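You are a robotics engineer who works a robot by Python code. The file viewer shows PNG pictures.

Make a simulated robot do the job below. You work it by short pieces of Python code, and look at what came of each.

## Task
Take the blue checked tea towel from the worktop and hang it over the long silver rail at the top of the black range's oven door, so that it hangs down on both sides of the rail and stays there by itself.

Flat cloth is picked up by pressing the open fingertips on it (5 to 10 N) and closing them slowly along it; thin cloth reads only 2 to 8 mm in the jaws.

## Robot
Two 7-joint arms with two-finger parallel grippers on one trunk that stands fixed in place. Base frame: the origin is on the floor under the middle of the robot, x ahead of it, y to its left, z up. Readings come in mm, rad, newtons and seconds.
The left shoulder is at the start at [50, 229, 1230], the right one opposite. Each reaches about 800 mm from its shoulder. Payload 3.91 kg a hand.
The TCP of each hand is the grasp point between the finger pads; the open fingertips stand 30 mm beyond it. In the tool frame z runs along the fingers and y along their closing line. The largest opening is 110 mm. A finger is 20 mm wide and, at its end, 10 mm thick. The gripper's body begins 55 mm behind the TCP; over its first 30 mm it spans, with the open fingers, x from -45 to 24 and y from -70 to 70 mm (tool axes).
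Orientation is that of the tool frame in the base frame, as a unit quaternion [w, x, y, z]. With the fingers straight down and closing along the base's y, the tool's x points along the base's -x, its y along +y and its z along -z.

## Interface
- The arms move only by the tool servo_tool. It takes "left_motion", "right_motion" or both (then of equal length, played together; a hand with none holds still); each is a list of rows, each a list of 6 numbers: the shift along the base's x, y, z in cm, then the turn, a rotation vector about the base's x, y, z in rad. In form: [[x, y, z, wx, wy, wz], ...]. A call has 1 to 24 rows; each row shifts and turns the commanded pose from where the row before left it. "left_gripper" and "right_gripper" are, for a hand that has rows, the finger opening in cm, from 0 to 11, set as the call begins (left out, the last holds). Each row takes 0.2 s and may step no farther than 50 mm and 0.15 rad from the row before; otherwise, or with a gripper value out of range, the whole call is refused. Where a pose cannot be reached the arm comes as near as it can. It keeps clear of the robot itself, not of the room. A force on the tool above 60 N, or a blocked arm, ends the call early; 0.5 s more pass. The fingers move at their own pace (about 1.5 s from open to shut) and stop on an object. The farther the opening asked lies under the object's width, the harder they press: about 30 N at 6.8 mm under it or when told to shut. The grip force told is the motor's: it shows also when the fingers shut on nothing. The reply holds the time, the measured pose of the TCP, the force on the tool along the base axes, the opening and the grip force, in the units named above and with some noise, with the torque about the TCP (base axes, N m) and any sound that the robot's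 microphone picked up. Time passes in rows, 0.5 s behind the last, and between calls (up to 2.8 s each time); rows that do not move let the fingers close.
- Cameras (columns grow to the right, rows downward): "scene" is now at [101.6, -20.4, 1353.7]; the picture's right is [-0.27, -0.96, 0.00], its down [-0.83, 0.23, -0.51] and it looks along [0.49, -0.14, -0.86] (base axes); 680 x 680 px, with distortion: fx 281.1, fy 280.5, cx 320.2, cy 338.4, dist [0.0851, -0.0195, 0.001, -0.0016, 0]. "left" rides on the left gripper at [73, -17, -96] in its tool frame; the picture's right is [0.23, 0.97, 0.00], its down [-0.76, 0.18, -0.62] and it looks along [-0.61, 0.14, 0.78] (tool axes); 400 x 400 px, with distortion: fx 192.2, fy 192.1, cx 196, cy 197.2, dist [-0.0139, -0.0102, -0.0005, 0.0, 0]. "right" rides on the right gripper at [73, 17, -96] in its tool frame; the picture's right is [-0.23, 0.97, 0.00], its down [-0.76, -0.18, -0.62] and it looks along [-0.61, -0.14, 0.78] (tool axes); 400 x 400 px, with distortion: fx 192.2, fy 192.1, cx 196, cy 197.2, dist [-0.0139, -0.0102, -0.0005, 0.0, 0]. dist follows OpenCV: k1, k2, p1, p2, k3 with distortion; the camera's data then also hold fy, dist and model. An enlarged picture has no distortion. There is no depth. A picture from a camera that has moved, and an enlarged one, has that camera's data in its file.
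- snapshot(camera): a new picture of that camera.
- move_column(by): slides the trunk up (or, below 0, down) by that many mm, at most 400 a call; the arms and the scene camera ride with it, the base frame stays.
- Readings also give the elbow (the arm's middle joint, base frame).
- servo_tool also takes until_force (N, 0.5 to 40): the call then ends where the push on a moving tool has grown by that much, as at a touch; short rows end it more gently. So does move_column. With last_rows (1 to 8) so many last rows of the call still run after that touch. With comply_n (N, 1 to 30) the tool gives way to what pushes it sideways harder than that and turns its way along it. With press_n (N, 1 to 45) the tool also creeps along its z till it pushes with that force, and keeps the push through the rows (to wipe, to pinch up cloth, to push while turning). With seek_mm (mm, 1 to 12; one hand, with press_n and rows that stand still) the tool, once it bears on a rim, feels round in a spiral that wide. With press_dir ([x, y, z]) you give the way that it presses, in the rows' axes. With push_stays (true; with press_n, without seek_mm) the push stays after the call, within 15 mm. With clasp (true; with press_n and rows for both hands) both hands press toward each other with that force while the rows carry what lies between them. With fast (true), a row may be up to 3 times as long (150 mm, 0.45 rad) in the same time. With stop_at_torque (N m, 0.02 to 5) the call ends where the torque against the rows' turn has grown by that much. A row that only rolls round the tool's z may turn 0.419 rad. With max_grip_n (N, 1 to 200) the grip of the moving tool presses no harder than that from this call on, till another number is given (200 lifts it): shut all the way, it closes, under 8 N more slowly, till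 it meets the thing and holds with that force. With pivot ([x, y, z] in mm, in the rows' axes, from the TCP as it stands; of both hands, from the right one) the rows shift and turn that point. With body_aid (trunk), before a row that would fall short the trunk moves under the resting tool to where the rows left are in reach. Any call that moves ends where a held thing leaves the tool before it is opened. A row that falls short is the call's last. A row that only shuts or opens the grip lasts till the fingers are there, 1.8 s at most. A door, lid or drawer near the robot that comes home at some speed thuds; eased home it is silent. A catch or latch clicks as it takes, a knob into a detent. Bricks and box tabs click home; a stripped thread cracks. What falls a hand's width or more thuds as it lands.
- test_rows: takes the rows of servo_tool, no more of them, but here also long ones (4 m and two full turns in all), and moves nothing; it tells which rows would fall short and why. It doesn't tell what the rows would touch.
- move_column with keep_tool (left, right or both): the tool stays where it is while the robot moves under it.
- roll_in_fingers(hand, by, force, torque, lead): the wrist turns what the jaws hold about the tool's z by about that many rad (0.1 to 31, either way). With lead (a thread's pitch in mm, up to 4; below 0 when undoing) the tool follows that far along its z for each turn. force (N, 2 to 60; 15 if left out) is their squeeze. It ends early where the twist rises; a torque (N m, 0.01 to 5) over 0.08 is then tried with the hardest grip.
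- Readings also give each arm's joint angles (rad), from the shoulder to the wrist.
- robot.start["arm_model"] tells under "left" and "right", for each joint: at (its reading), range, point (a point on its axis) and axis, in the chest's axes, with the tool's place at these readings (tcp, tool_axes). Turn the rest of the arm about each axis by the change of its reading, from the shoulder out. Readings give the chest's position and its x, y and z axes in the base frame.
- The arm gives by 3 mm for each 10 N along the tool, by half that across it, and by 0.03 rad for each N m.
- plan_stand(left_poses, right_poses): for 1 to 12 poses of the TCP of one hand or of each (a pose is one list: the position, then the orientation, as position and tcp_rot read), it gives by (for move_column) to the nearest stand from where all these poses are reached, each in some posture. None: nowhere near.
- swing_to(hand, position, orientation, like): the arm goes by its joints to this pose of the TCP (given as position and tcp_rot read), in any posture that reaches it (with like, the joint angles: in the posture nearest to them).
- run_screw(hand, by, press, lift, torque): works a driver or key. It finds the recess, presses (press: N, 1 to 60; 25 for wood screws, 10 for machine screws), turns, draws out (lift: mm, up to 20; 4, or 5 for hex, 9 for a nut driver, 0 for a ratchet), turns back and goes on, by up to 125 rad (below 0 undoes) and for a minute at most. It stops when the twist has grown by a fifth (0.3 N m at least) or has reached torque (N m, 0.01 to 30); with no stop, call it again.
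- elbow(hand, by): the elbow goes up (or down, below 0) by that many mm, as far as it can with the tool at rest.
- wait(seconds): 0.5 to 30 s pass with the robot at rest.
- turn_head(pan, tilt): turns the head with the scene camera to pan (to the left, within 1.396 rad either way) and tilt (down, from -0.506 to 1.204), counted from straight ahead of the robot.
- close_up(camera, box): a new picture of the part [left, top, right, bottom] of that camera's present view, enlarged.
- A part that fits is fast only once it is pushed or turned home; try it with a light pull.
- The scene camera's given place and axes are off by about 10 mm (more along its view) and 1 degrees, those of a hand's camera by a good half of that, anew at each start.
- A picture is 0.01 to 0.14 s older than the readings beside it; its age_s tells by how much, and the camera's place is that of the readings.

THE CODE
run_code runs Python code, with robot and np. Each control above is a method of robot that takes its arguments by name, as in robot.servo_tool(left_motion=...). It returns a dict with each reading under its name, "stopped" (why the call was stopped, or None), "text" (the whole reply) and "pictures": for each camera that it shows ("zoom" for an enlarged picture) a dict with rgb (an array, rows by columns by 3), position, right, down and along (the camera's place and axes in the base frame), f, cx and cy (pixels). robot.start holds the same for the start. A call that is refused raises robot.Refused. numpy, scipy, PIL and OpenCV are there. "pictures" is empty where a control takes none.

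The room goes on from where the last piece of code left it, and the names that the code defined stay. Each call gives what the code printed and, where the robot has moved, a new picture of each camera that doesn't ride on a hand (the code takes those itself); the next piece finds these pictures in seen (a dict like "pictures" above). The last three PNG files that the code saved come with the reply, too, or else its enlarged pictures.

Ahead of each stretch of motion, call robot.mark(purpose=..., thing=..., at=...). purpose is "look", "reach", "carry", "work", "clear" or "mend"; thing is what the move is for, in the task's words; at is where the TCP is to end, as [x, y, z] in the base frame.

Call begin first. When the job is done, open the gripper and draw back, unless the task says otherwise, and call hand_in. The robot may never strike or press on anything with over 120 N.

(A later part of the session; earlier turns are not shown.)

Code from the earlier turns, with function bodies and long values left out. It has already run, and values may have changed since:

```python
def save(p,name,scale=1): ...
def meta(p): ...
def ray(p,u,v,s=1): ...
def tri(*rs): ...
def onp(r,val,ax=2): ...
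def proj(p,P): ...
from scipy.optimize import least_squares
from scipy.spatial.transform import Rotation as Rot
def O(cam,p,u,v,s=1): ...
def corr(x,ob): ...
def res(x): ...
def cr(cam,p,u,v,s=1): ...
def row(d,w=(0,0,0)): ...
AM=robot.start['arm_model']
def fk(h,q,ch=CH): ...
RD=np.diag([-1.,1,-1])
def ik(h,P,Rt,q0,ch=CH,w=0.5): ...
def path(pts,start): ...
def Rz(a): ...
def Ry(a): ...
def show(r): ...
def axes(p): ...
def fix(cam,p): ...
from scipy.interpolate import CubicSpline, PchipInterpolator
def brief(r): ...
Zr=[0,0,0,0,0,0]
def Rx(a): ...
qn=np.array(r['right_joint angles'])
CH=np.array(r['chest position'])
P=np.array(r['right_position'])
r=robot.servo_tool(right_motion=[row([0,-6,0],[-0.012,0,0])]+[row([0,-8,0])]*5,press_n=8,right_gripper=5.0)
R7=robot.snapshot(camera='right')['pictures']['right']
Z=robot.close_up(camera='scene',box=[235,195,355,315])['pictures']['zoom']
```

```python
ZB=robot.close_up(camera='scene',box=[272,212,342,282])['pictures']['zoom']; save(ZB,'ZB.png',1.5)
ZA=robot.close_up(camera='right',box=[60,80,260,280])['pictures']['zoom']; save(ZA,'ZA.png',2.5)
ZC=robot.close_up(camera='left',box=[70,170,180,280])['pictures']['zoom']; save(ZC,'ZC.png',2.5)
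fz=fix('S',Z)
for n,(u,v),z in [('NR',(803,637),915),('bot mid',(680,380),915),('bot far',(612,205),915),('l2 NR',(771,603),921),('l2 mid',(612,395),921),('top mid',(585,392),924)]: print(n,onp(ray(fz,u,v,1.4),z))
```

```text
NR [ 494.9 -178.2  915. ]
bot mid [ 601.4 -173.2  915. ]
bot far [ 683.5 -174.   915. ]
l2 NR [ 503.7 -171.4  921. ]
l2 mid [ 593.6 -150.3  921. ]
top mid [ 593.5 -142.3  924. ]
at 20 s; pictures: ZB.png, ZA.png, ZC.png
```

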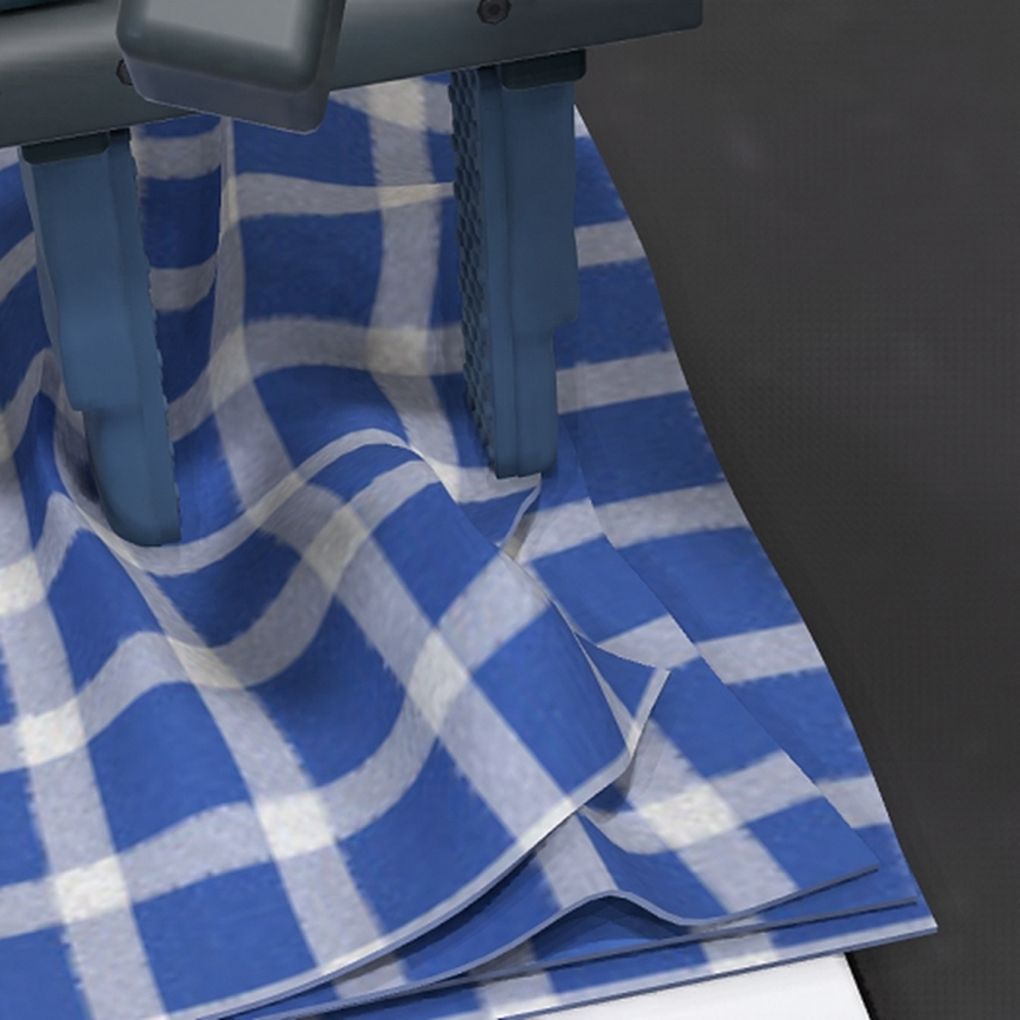

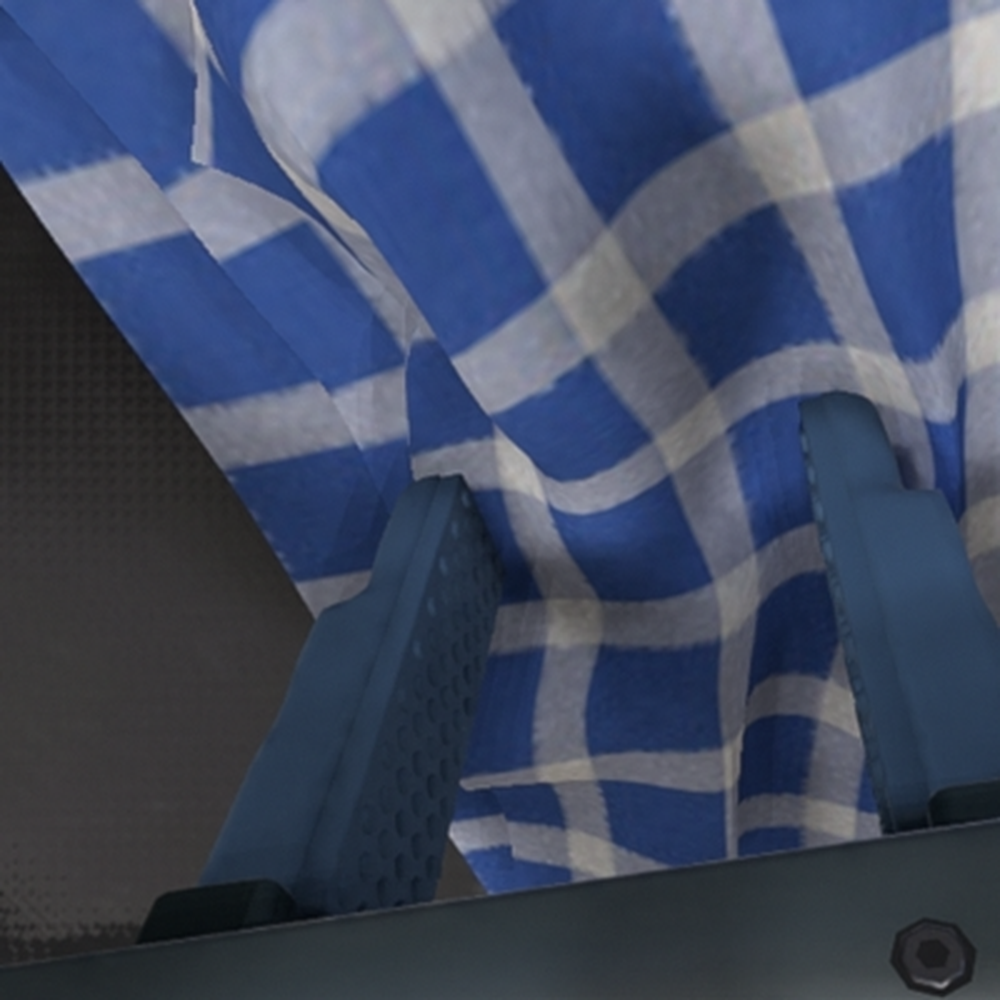

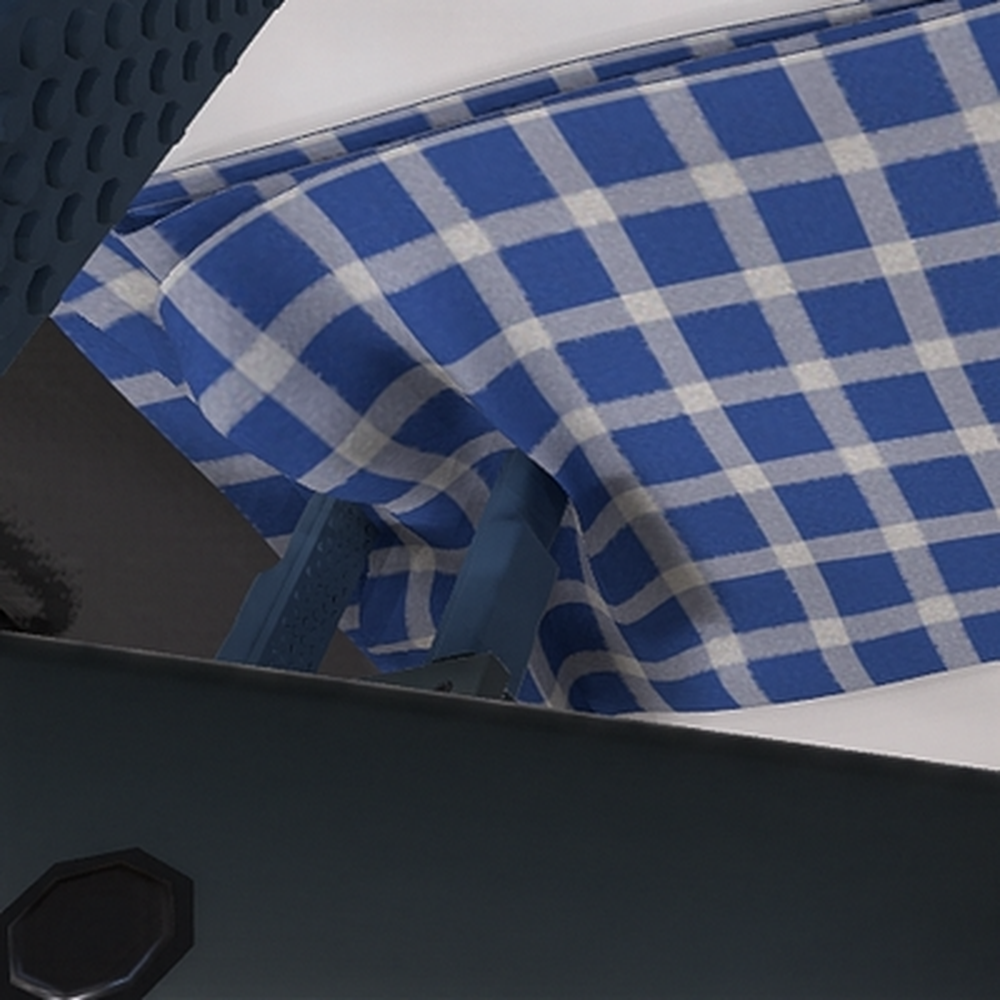

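```python
r=robot.servo_tool(right_motion=[row([0,0,0],[-0.02,0,0]),Zr],press_n=8); brief(r)
r=robot.servo_tool(right_motion=[row([0,-6,0]),row([0,-5,0]),Zr],press_n=8,right_gripper=7.0); brief(r)
R7=robot.snapshot(camera='right')['pictures']['right']; save(R7,'R7.png',2)
ZB=robot.close_up(camera='scene',box=[262,205,352,295])['pictures']['zoom']; save(ZB,'ZB.png',1.5)
```

```text
20.6 None pos [607.9, -109.9, 953.3] rot [0.003, -0.003, 1.0, -0.011] F [1.3, 1.4, 7.9] T [0.07, -0.05, -0.02] w 49.9 g 0.2
21.6 None pos [608.4, -119.7, 955.0] rot [0.003, 0.0, 1.0, -0.009] F [0.9, 1.9, 5.8] T [0.31, -0.02, 0.0] w 70.1 g 0.6
at 22 s; pictures: scene, R7.png, ZB.png
```

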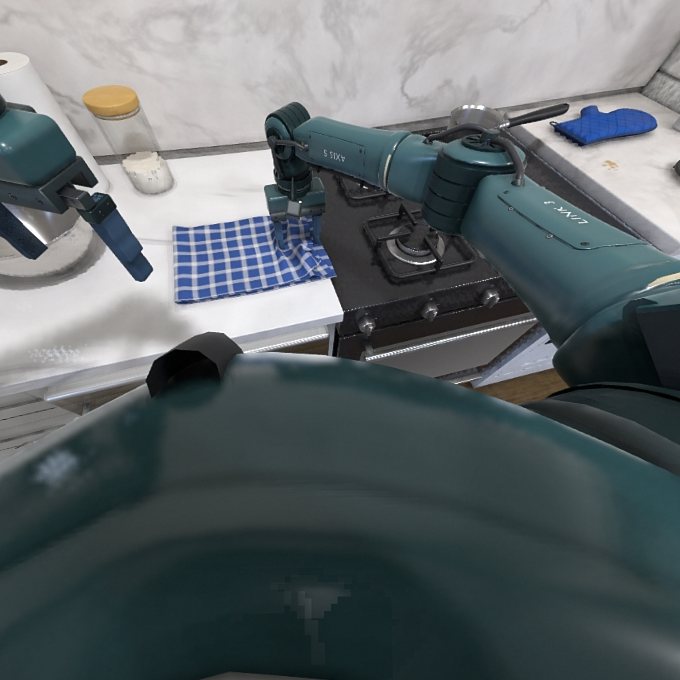

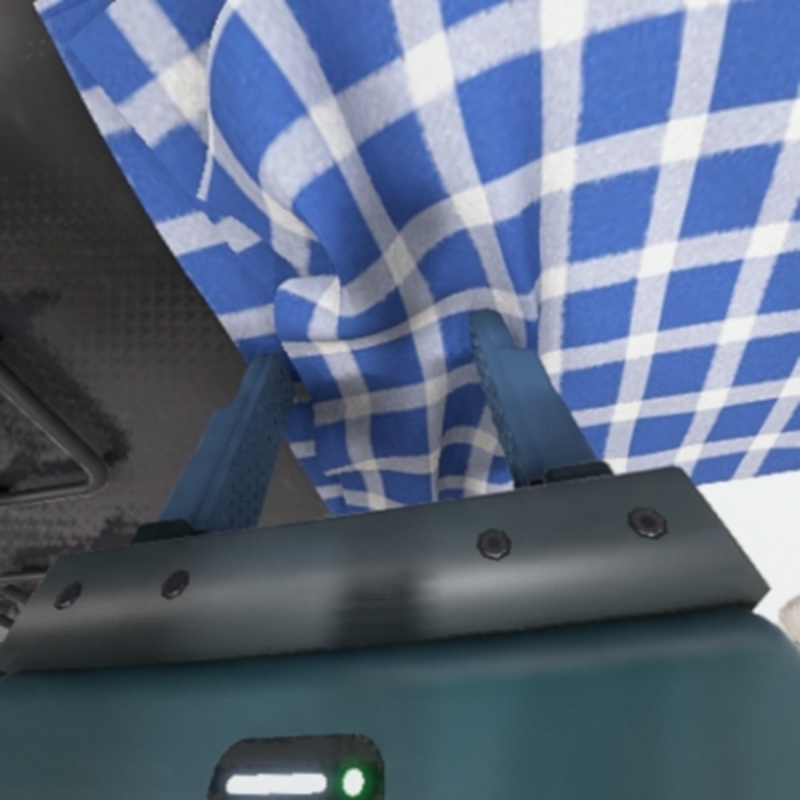

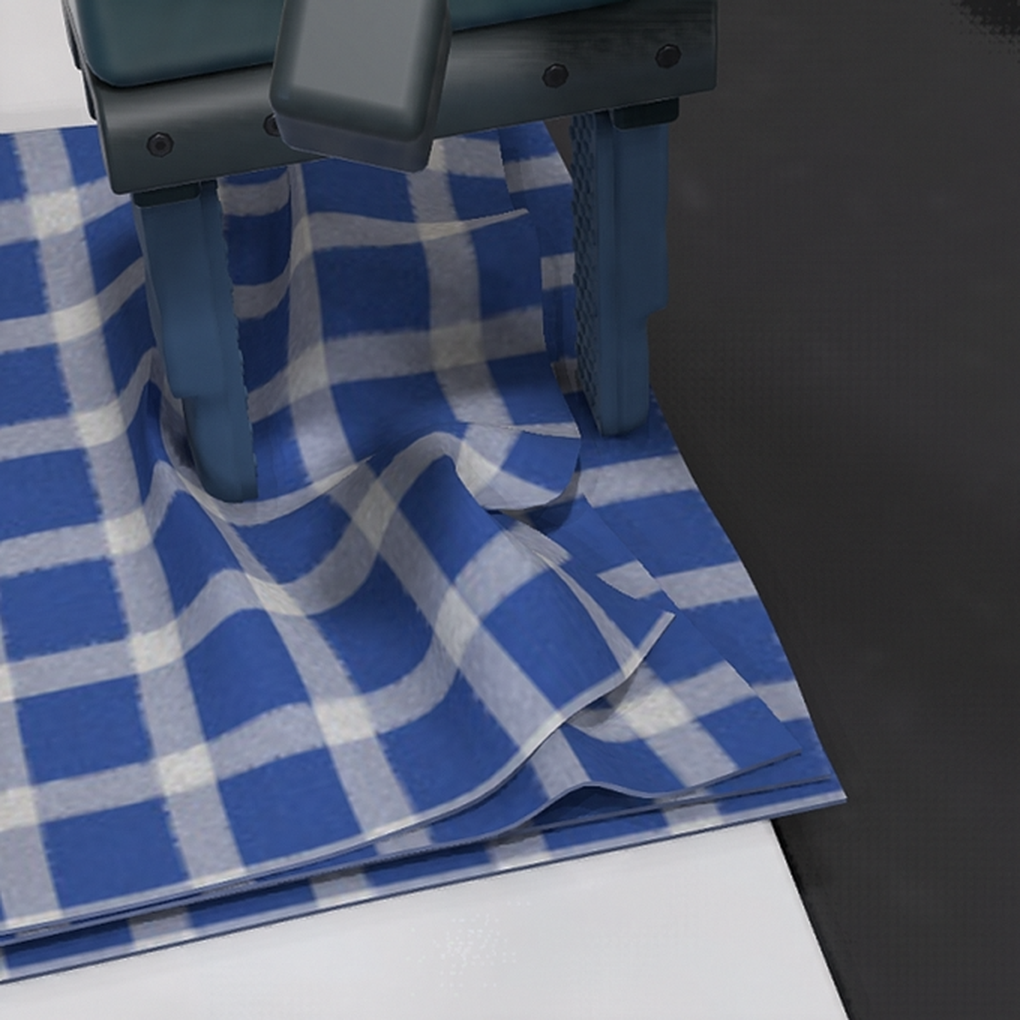

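```python
P=np.array(r['right_position'])
robot.mark(purpose='mend',thing='smooth the upper layers of the tea towel level with the lower ones',at=[608,-104,955])
rows=[row([0,0,18],[0.013,0,0]),row([0,8,12],[0.013,0,0]),row([0,15,0]),row([0,8,-10]),row([0,0,-11]),row([0,0,-4])]
r=robot.servo_tool(right_motion=rows,right_gripper=8.0); brief(r)
r=robot.servo_tool(right_motion=[Zr]*4,press_n=8); brief(r)
R7=robot.snapshot(camera='right')['pictures']['right']; save(R7,'R7.png',2)
ZB=robot.close_up(camera='scene',box=[250,200,350,300])['pictures']['zoom']; save(ZB,'ZB.png',1.5)
```

```text
23.3 None pos [607.8, -92.1, 954.8] rot [0.001, 0.0, 1.0, -0.005] F [-0.5, 0.7, 0.6] T [-0.01, 0.04, 0.0] w 79.9 g 0.1
24.2 None pos [608.1, -92.6, 955.2] rot [0.002, 0.0, 1.0, -0.005] F [-0.3, 0.0, 7.4] T [-0.06, 0.06, -0.01] w 79.9 g 0.1
at 24 s; pictures: scene, R7.png, ZB.png
```

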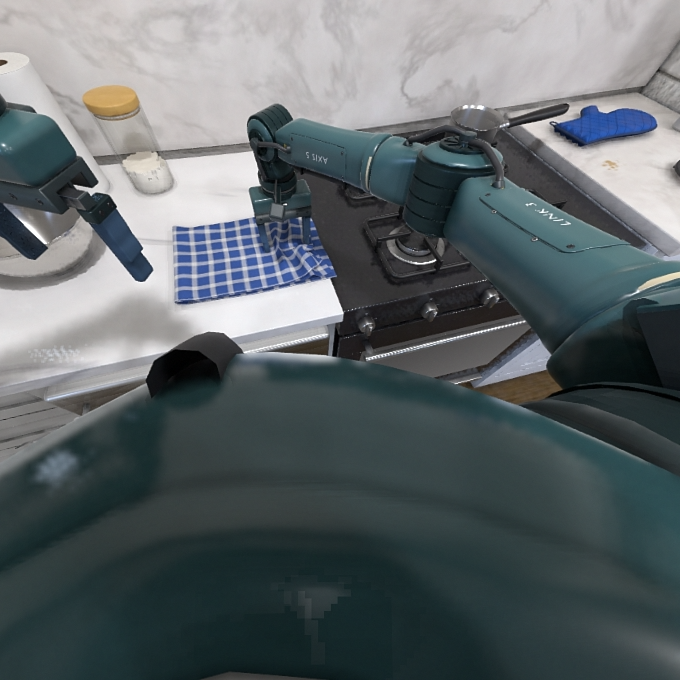

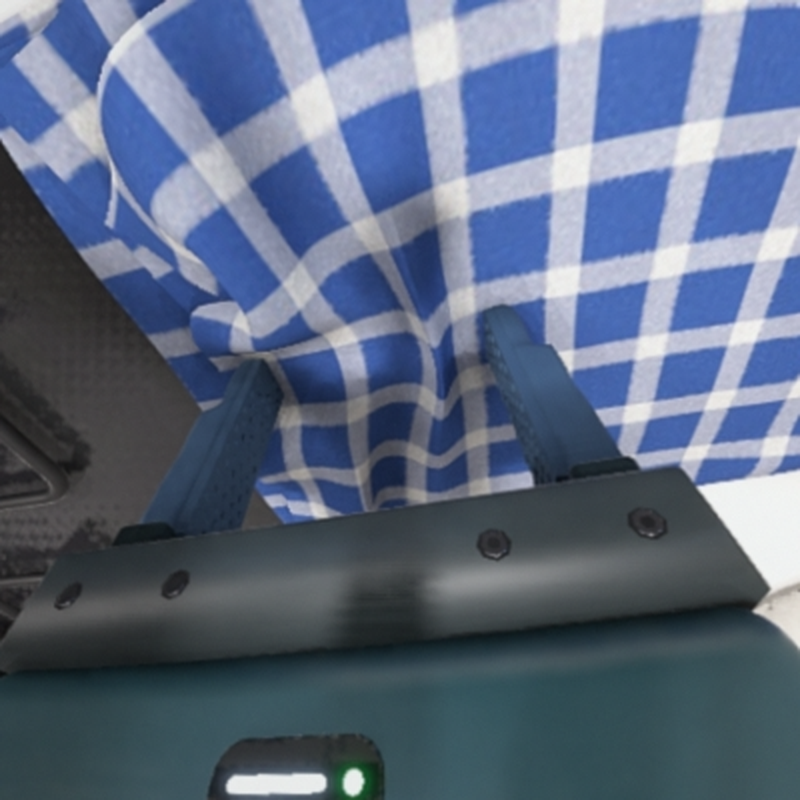

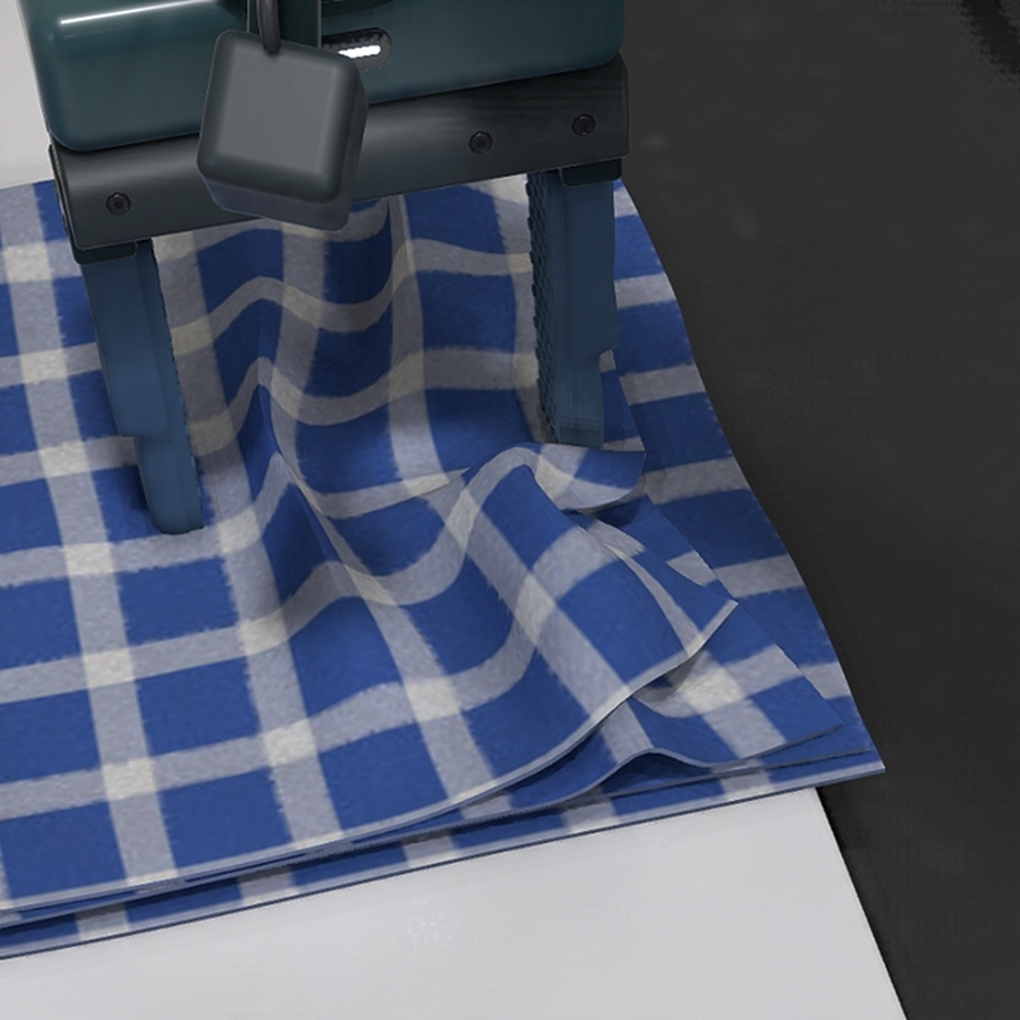

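```python
r=robot.servo_tool(right_motion=[row([0,-7,0]),row([0,-6,0]),Zr],press_n=8,right_gripper=10.7); brief(r)
R7=robot.snapshot(camera='right')['pictures']['right']; save(R7,'R7.png',2)
ZB=robot.close_up(camera='scene',box=[250,200,350,300])['pictures']['zoom']; save(ZB,'ZB.png',1.5)
```

```text
25.0 None pos [606.7, -102.6, 953.2] rot [0.001, -0.002, 1.0, -0.002] F [-0.9, 1.5, 7.2] T [0.03, 0.0, -0.02] w 106.6 g 0.1
at 25 s; pictures: scene, R7.png, ZB.png
```

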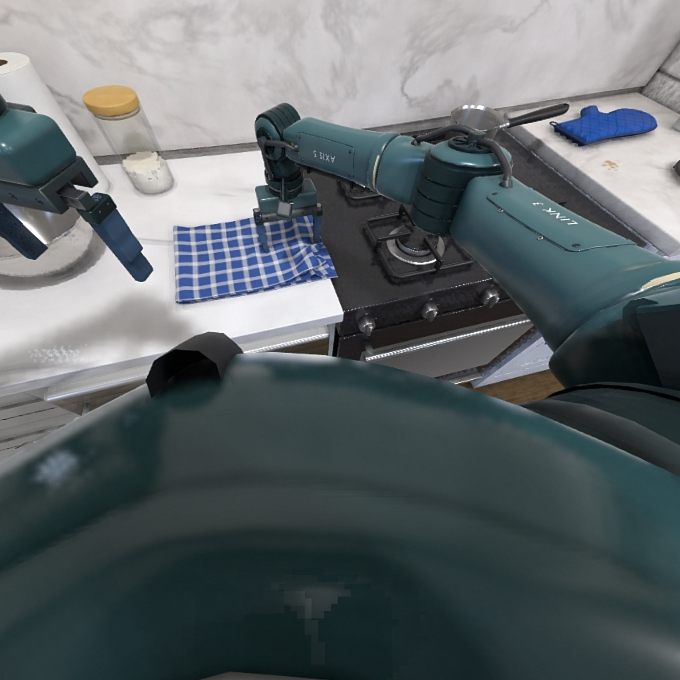

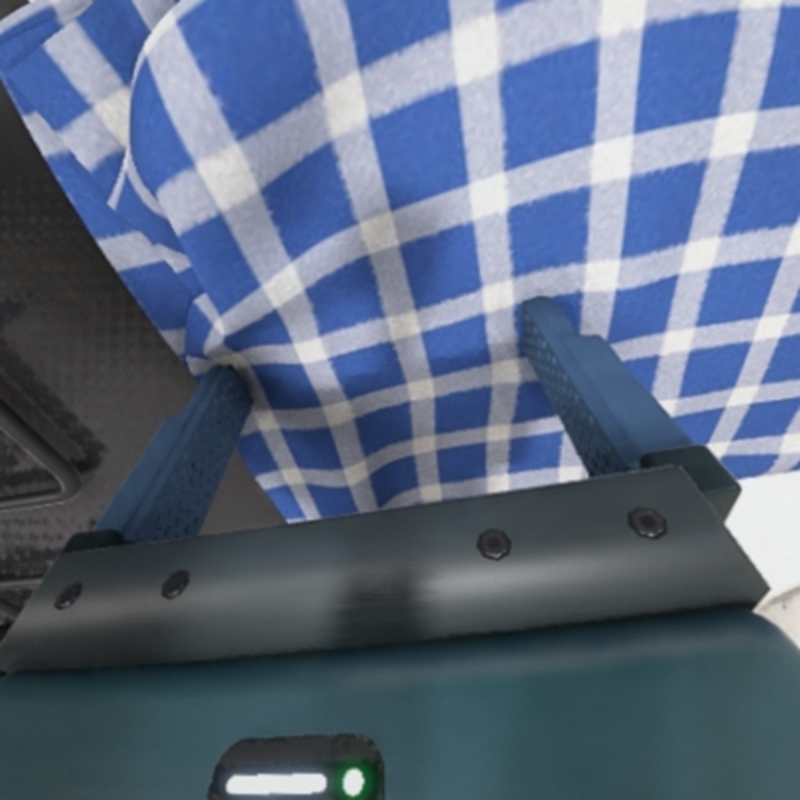

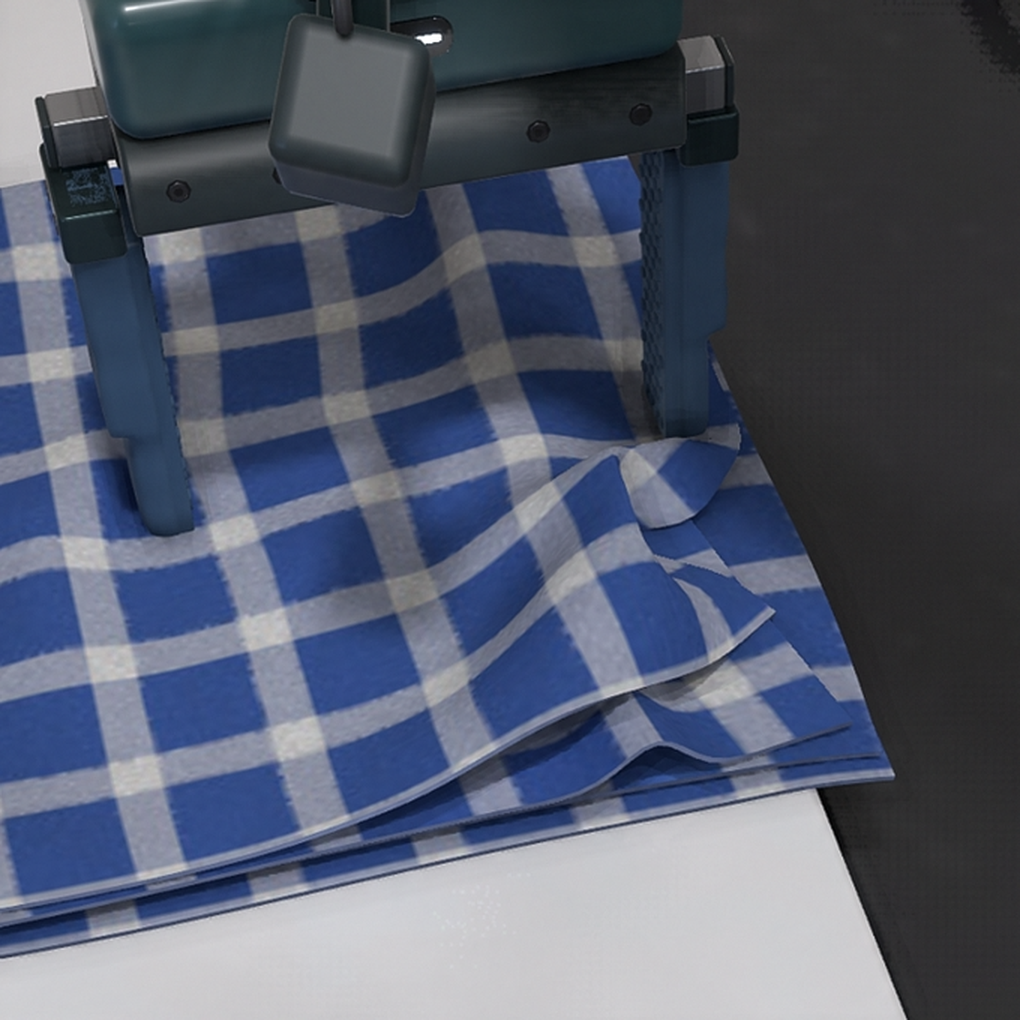

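```python
robot.mark(purpose='mend',thing='slide the tea towel so its open end juts over the worktop edge',at=[607,-123,954])
r=robot.servo_tool(right_motion=[row([0,-6,0]),row([0,-7,0]),row([0,-7,0])],press_n=6); brief(r)
R7=robot.snapshot(camera='right')['pictures']['right']; save(R7,'R7.png',2)
ZB=robot.close_up(camera='scene',box=[260,200,360,300])['pictures']['zoom']; save(ZB,'ZB.png',1.5)
```

```text
26.1 None pos [608.3, -124.3, 952.8] rot [-0.001, 0.0, 1.0, 0.003] F [-0.3, 1.4, 5.2] T [0.31, -0.06, -0.01] w 107.1 g 1.1
at 27 s; pictures: scene, R7.png, ZB.png
```

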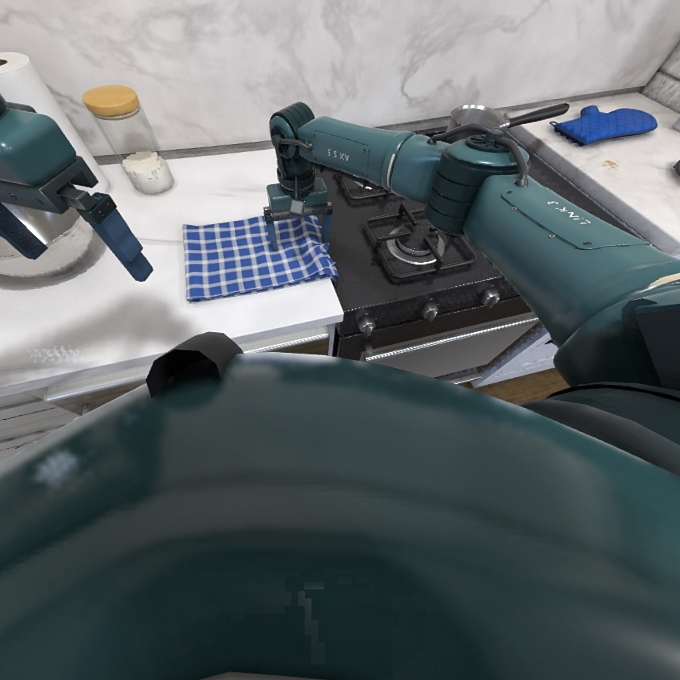

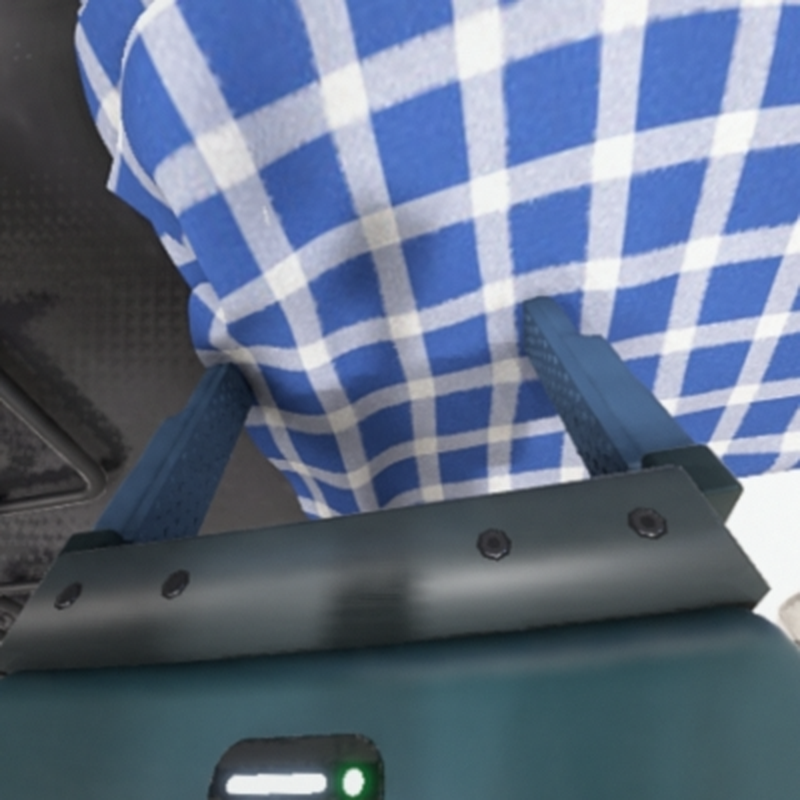

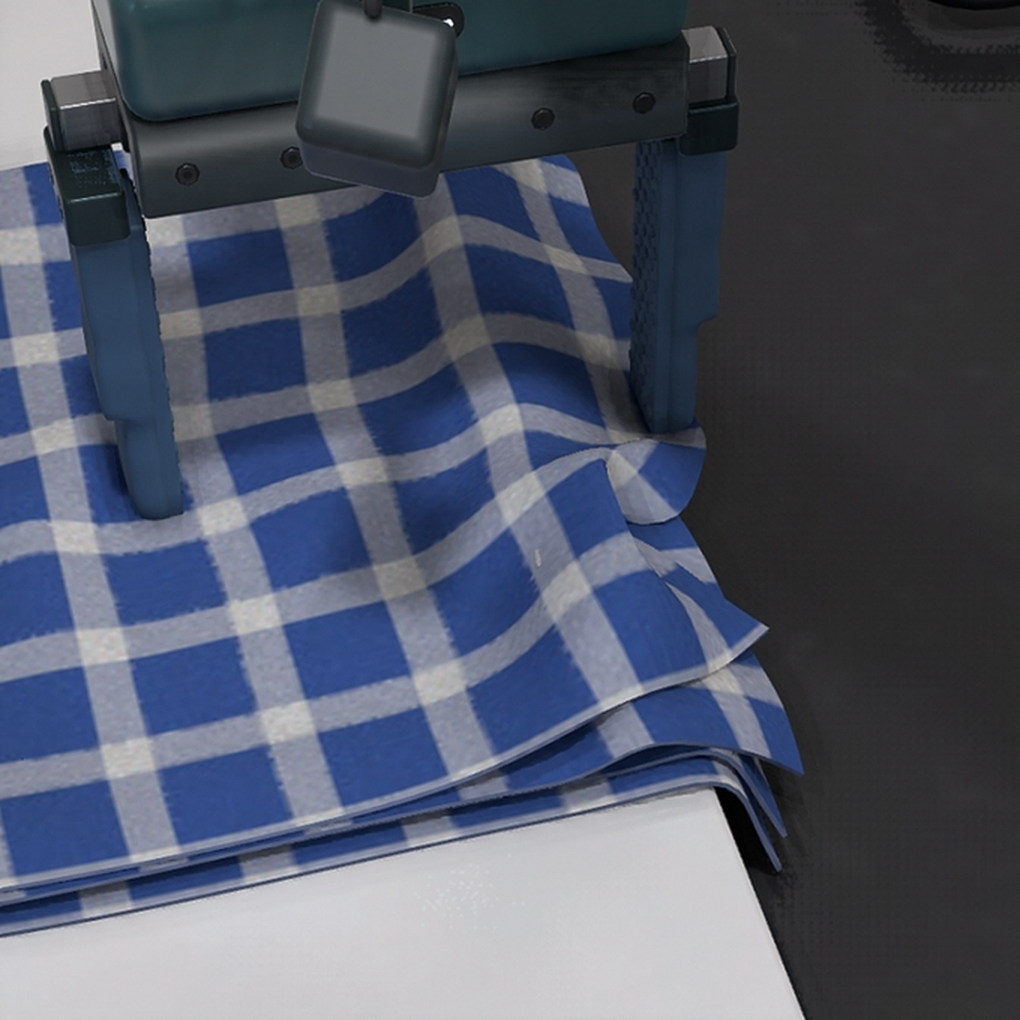

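```python
fb=fix('S',ZB); print('corner before',onp(ray(fb,778,870,1.5),495,0),onp(ray(fb,803,772,1.5),504,0))
r=robot.servo_tool(right_motion=[row([0,5,0]),row([0,6,0])],press_n=6); brief(r)
R7=robot.snapshot(camera='right')['pictures']['right']; save(R7,'R7.png',2)
ZB=robot.close_up(camera='scene',box=[260,200,360,300])['pictures']['zoom']; save(ZB,'ZB.png',1.5)
```

```text
corner before [ 495.  -180.5  882. ] [ 504.  -187.7  902. ]
27.7 None pos [607.9, -115.7, 953.7] rot [-0.001, 0.0, 1.0, 0.001] F [0.6, -2.0, 6.1] T [0.2, 0.01, 0.02] w 106.7 g 0.0
at 28 s; pictures: scene, R7.png, ZB.png
```

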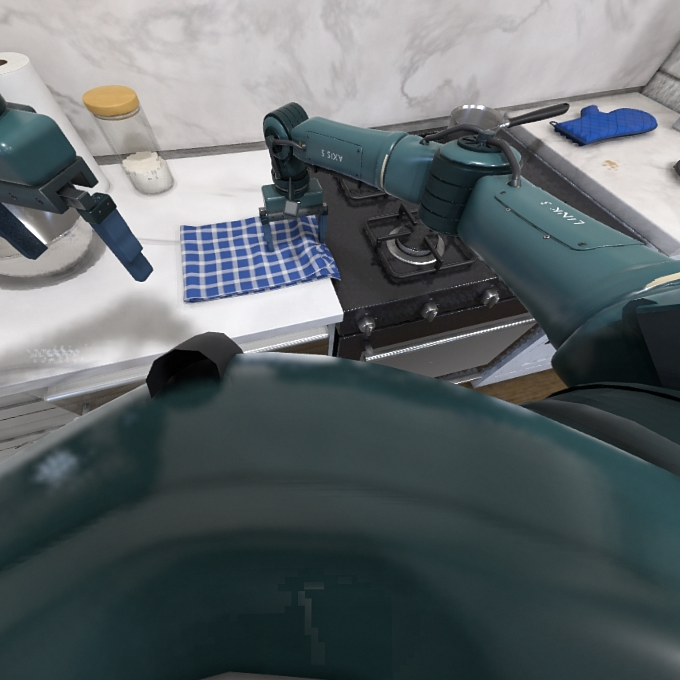

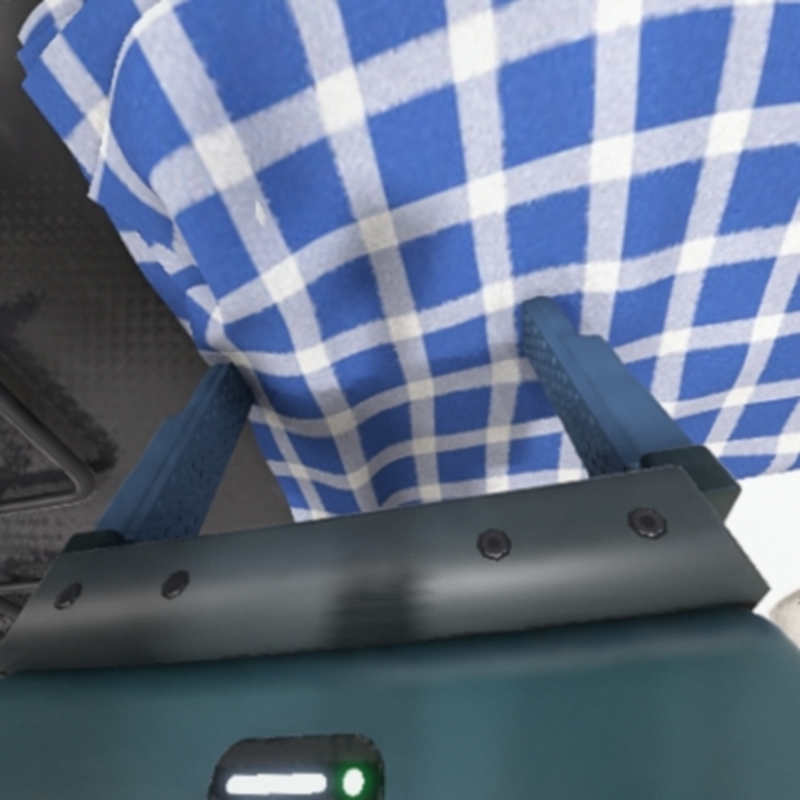

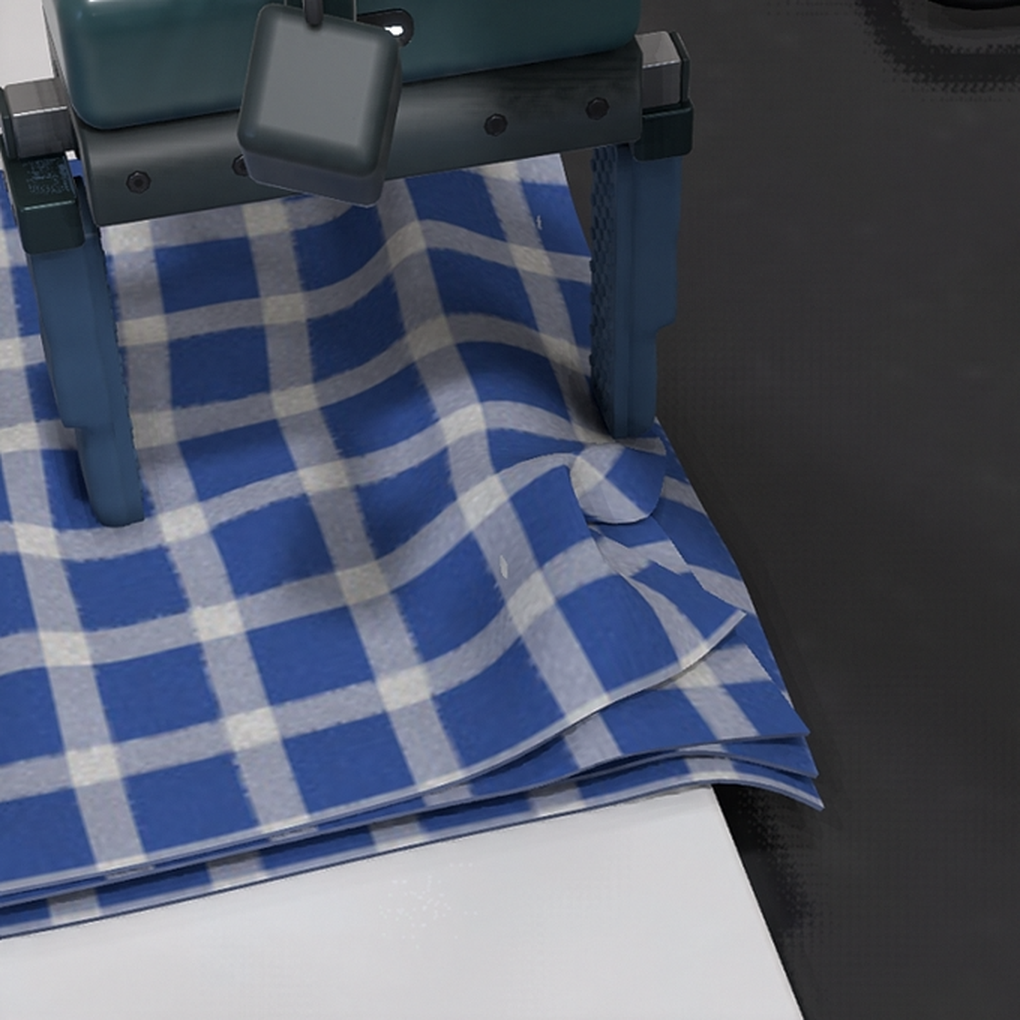

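```python
from scipy.spatial.transform import Slerp
fb=fix('S',ZB); print('corner',onp(ray(fb,822,807,1.5),495,0),onp(ray(fb,809,735,1.5),504,0))
def Rq(q): return Rot.from_quat([q[1],q[2],q[3],q[0]]).as_matrix()
def pose(r): return np.array(r['right_position']),Rq(r['right_tcp_rot'])
def mkrows(way,n,ease=True):
    # way: list of (P,R); smooth curve through them, n rows
    Ps=np.array([w[0] for w in way],float); R0_=way[0][1]
    rv=np.array([Rot.from_matrix(w[1]@R0_.T).as_rotvec() for w in way])
    d=[max(np.linalg.norm(Ps[i+1]-Ps[i])/45,Rot.from_matrix(way[i+1][1]@way[i][1].T).magnitude()/.135,1e-3) for i in range(len(way)-1)]
    s=np.r_[0,np.cumsum(d)]; fp=PchipInterpolator(s,Ps); fr=PchipInterpolator(s,rv)
    w=np.ones(n)
    if ease and n>3: w[0]=w[-1]=.55
    t=np.r_[0,np.cumsum(w)]/w.sum()*s[-1]
    PP=fp(t); RR=[Rot.from_rotvec(v).as_matrix()@R0_ for v in fr(t)]
    rows=[row(PP[i+1]-PP[i],Rot.from_matrix(RR[i+1]@RR[i].T).as_rotvec()) for i in range(n)]
    a=np.array(rows); assert np.linalg.norm(a[:,:3],axis=1).max()<5 and np.linalg.norm(a[:,3:],axis=1).max()<.15,(np.linalg.norm(a[:,:3],axis=1).max(),np.linalg.norm(a[:,3:],axis=1).max())
    return a.tolist()
RT=Rz(-.32)@Rx(.9)@RD; W=50
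def tcp_for(tip,R=RT,w=W): return np.array(tip,float)-R@np.array([0,-w/2,30])
P,Rn=pose(r)
way=[(P+[0,0,30],Rn),(np.array([608,-165,992.]),Rz(-.17)@Rx(.42)@RD),(tcp_for([612,-208,914]),RT)]
rows=mkrows(way,9)
t=robot.test_rows(right_motion=[row([0,0,30])]+rows+[row([0,15,-15]),row([0,25,0]),row([0,0,22]),row([0,20,0])]); print(t['text'])
```

```text
corner [ 495.  -189.5  900. ] [ 504.  -188.3  913.3]
every row is in reach
at 28 s; pictures: scene
```

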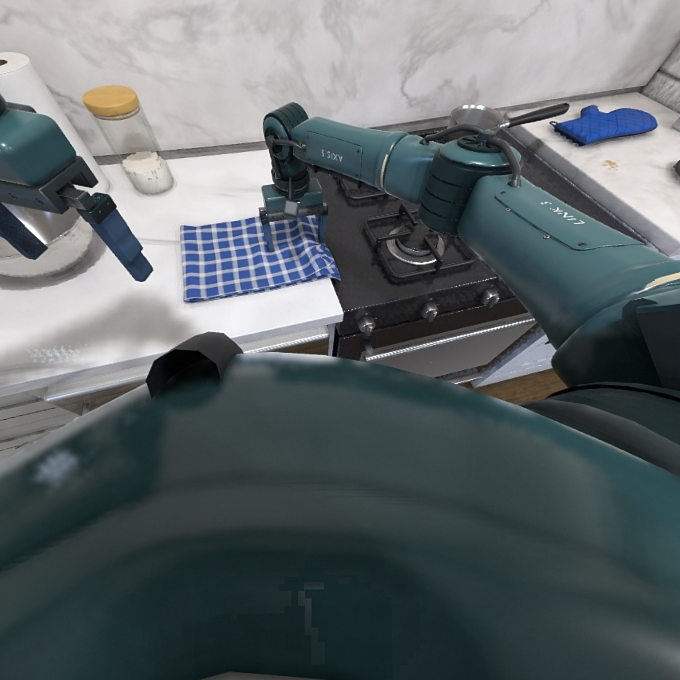

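```python
robot.mark(purpose='reach',thing='blue checked tea towel (all four layers at its jutting end)',at=np.round(tcp_for([612,-167,899])).tolist())
r=robot.servo_tool(right_motion=[row([0,0,14]),row([0,-3,18])]); brief(r)
P,Rn=pose(r)
way=[(P,Rn),(np.array([608,-167,992.]),Rz(-.17)@Rx(.42)@RD),(tcp_for([612,-208,914]),RT)]
r=robot.servo_tool(right_motion=mkrows(way,9),right_gripper=W/10); brief(r); print(r['right_joint angles'],r['right_elbow'])
def tip(r,s=-1): 
    P,R=pose(r); return np.round(P+R@np.array([0,s*r['right_gripper_width']/2,30]),1)
print(tip(r))
R8=robot.snapshot(camera='right')['pictures']['right']; save(R8,'R8.png',2)
ZA=robot.close_up(camera='right',box=[100,60,280,240])['pictures']['zoom']; save(ZA,'ZA.png',2.5)
ZB=robot.close_up(camera='scene',box=[270,200,370,300])['pictures']['zoom']; save(ZB,'ZB.png',1.5)
```

```text
28.7 None pos [606.2, -117.4, 978.9] rot [-0.003, 0.0, 1.0, -0.003] F [-0.6, 0.1, -0.5] T [-0.02, 0.01, 0.01] w 107.0 g 0.1
30.9 None pos [611.1, -216.6, 956.8] rot [0.072, 0.148, 0.887, 0.432] F [-0.9, 0.3, 0.8] T [0.02, 0.03, 0.0] w 49.7 g 0.1
[1.005, 0.674, -1.007, 1.011, -1.18, 1.087, -2.841] [270.6, -409.1, 1107.4]
[ 613.8 -208.8  918.7]
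at 31 s; pictures: scene, R8.png, ZA.png, ZB.png
```

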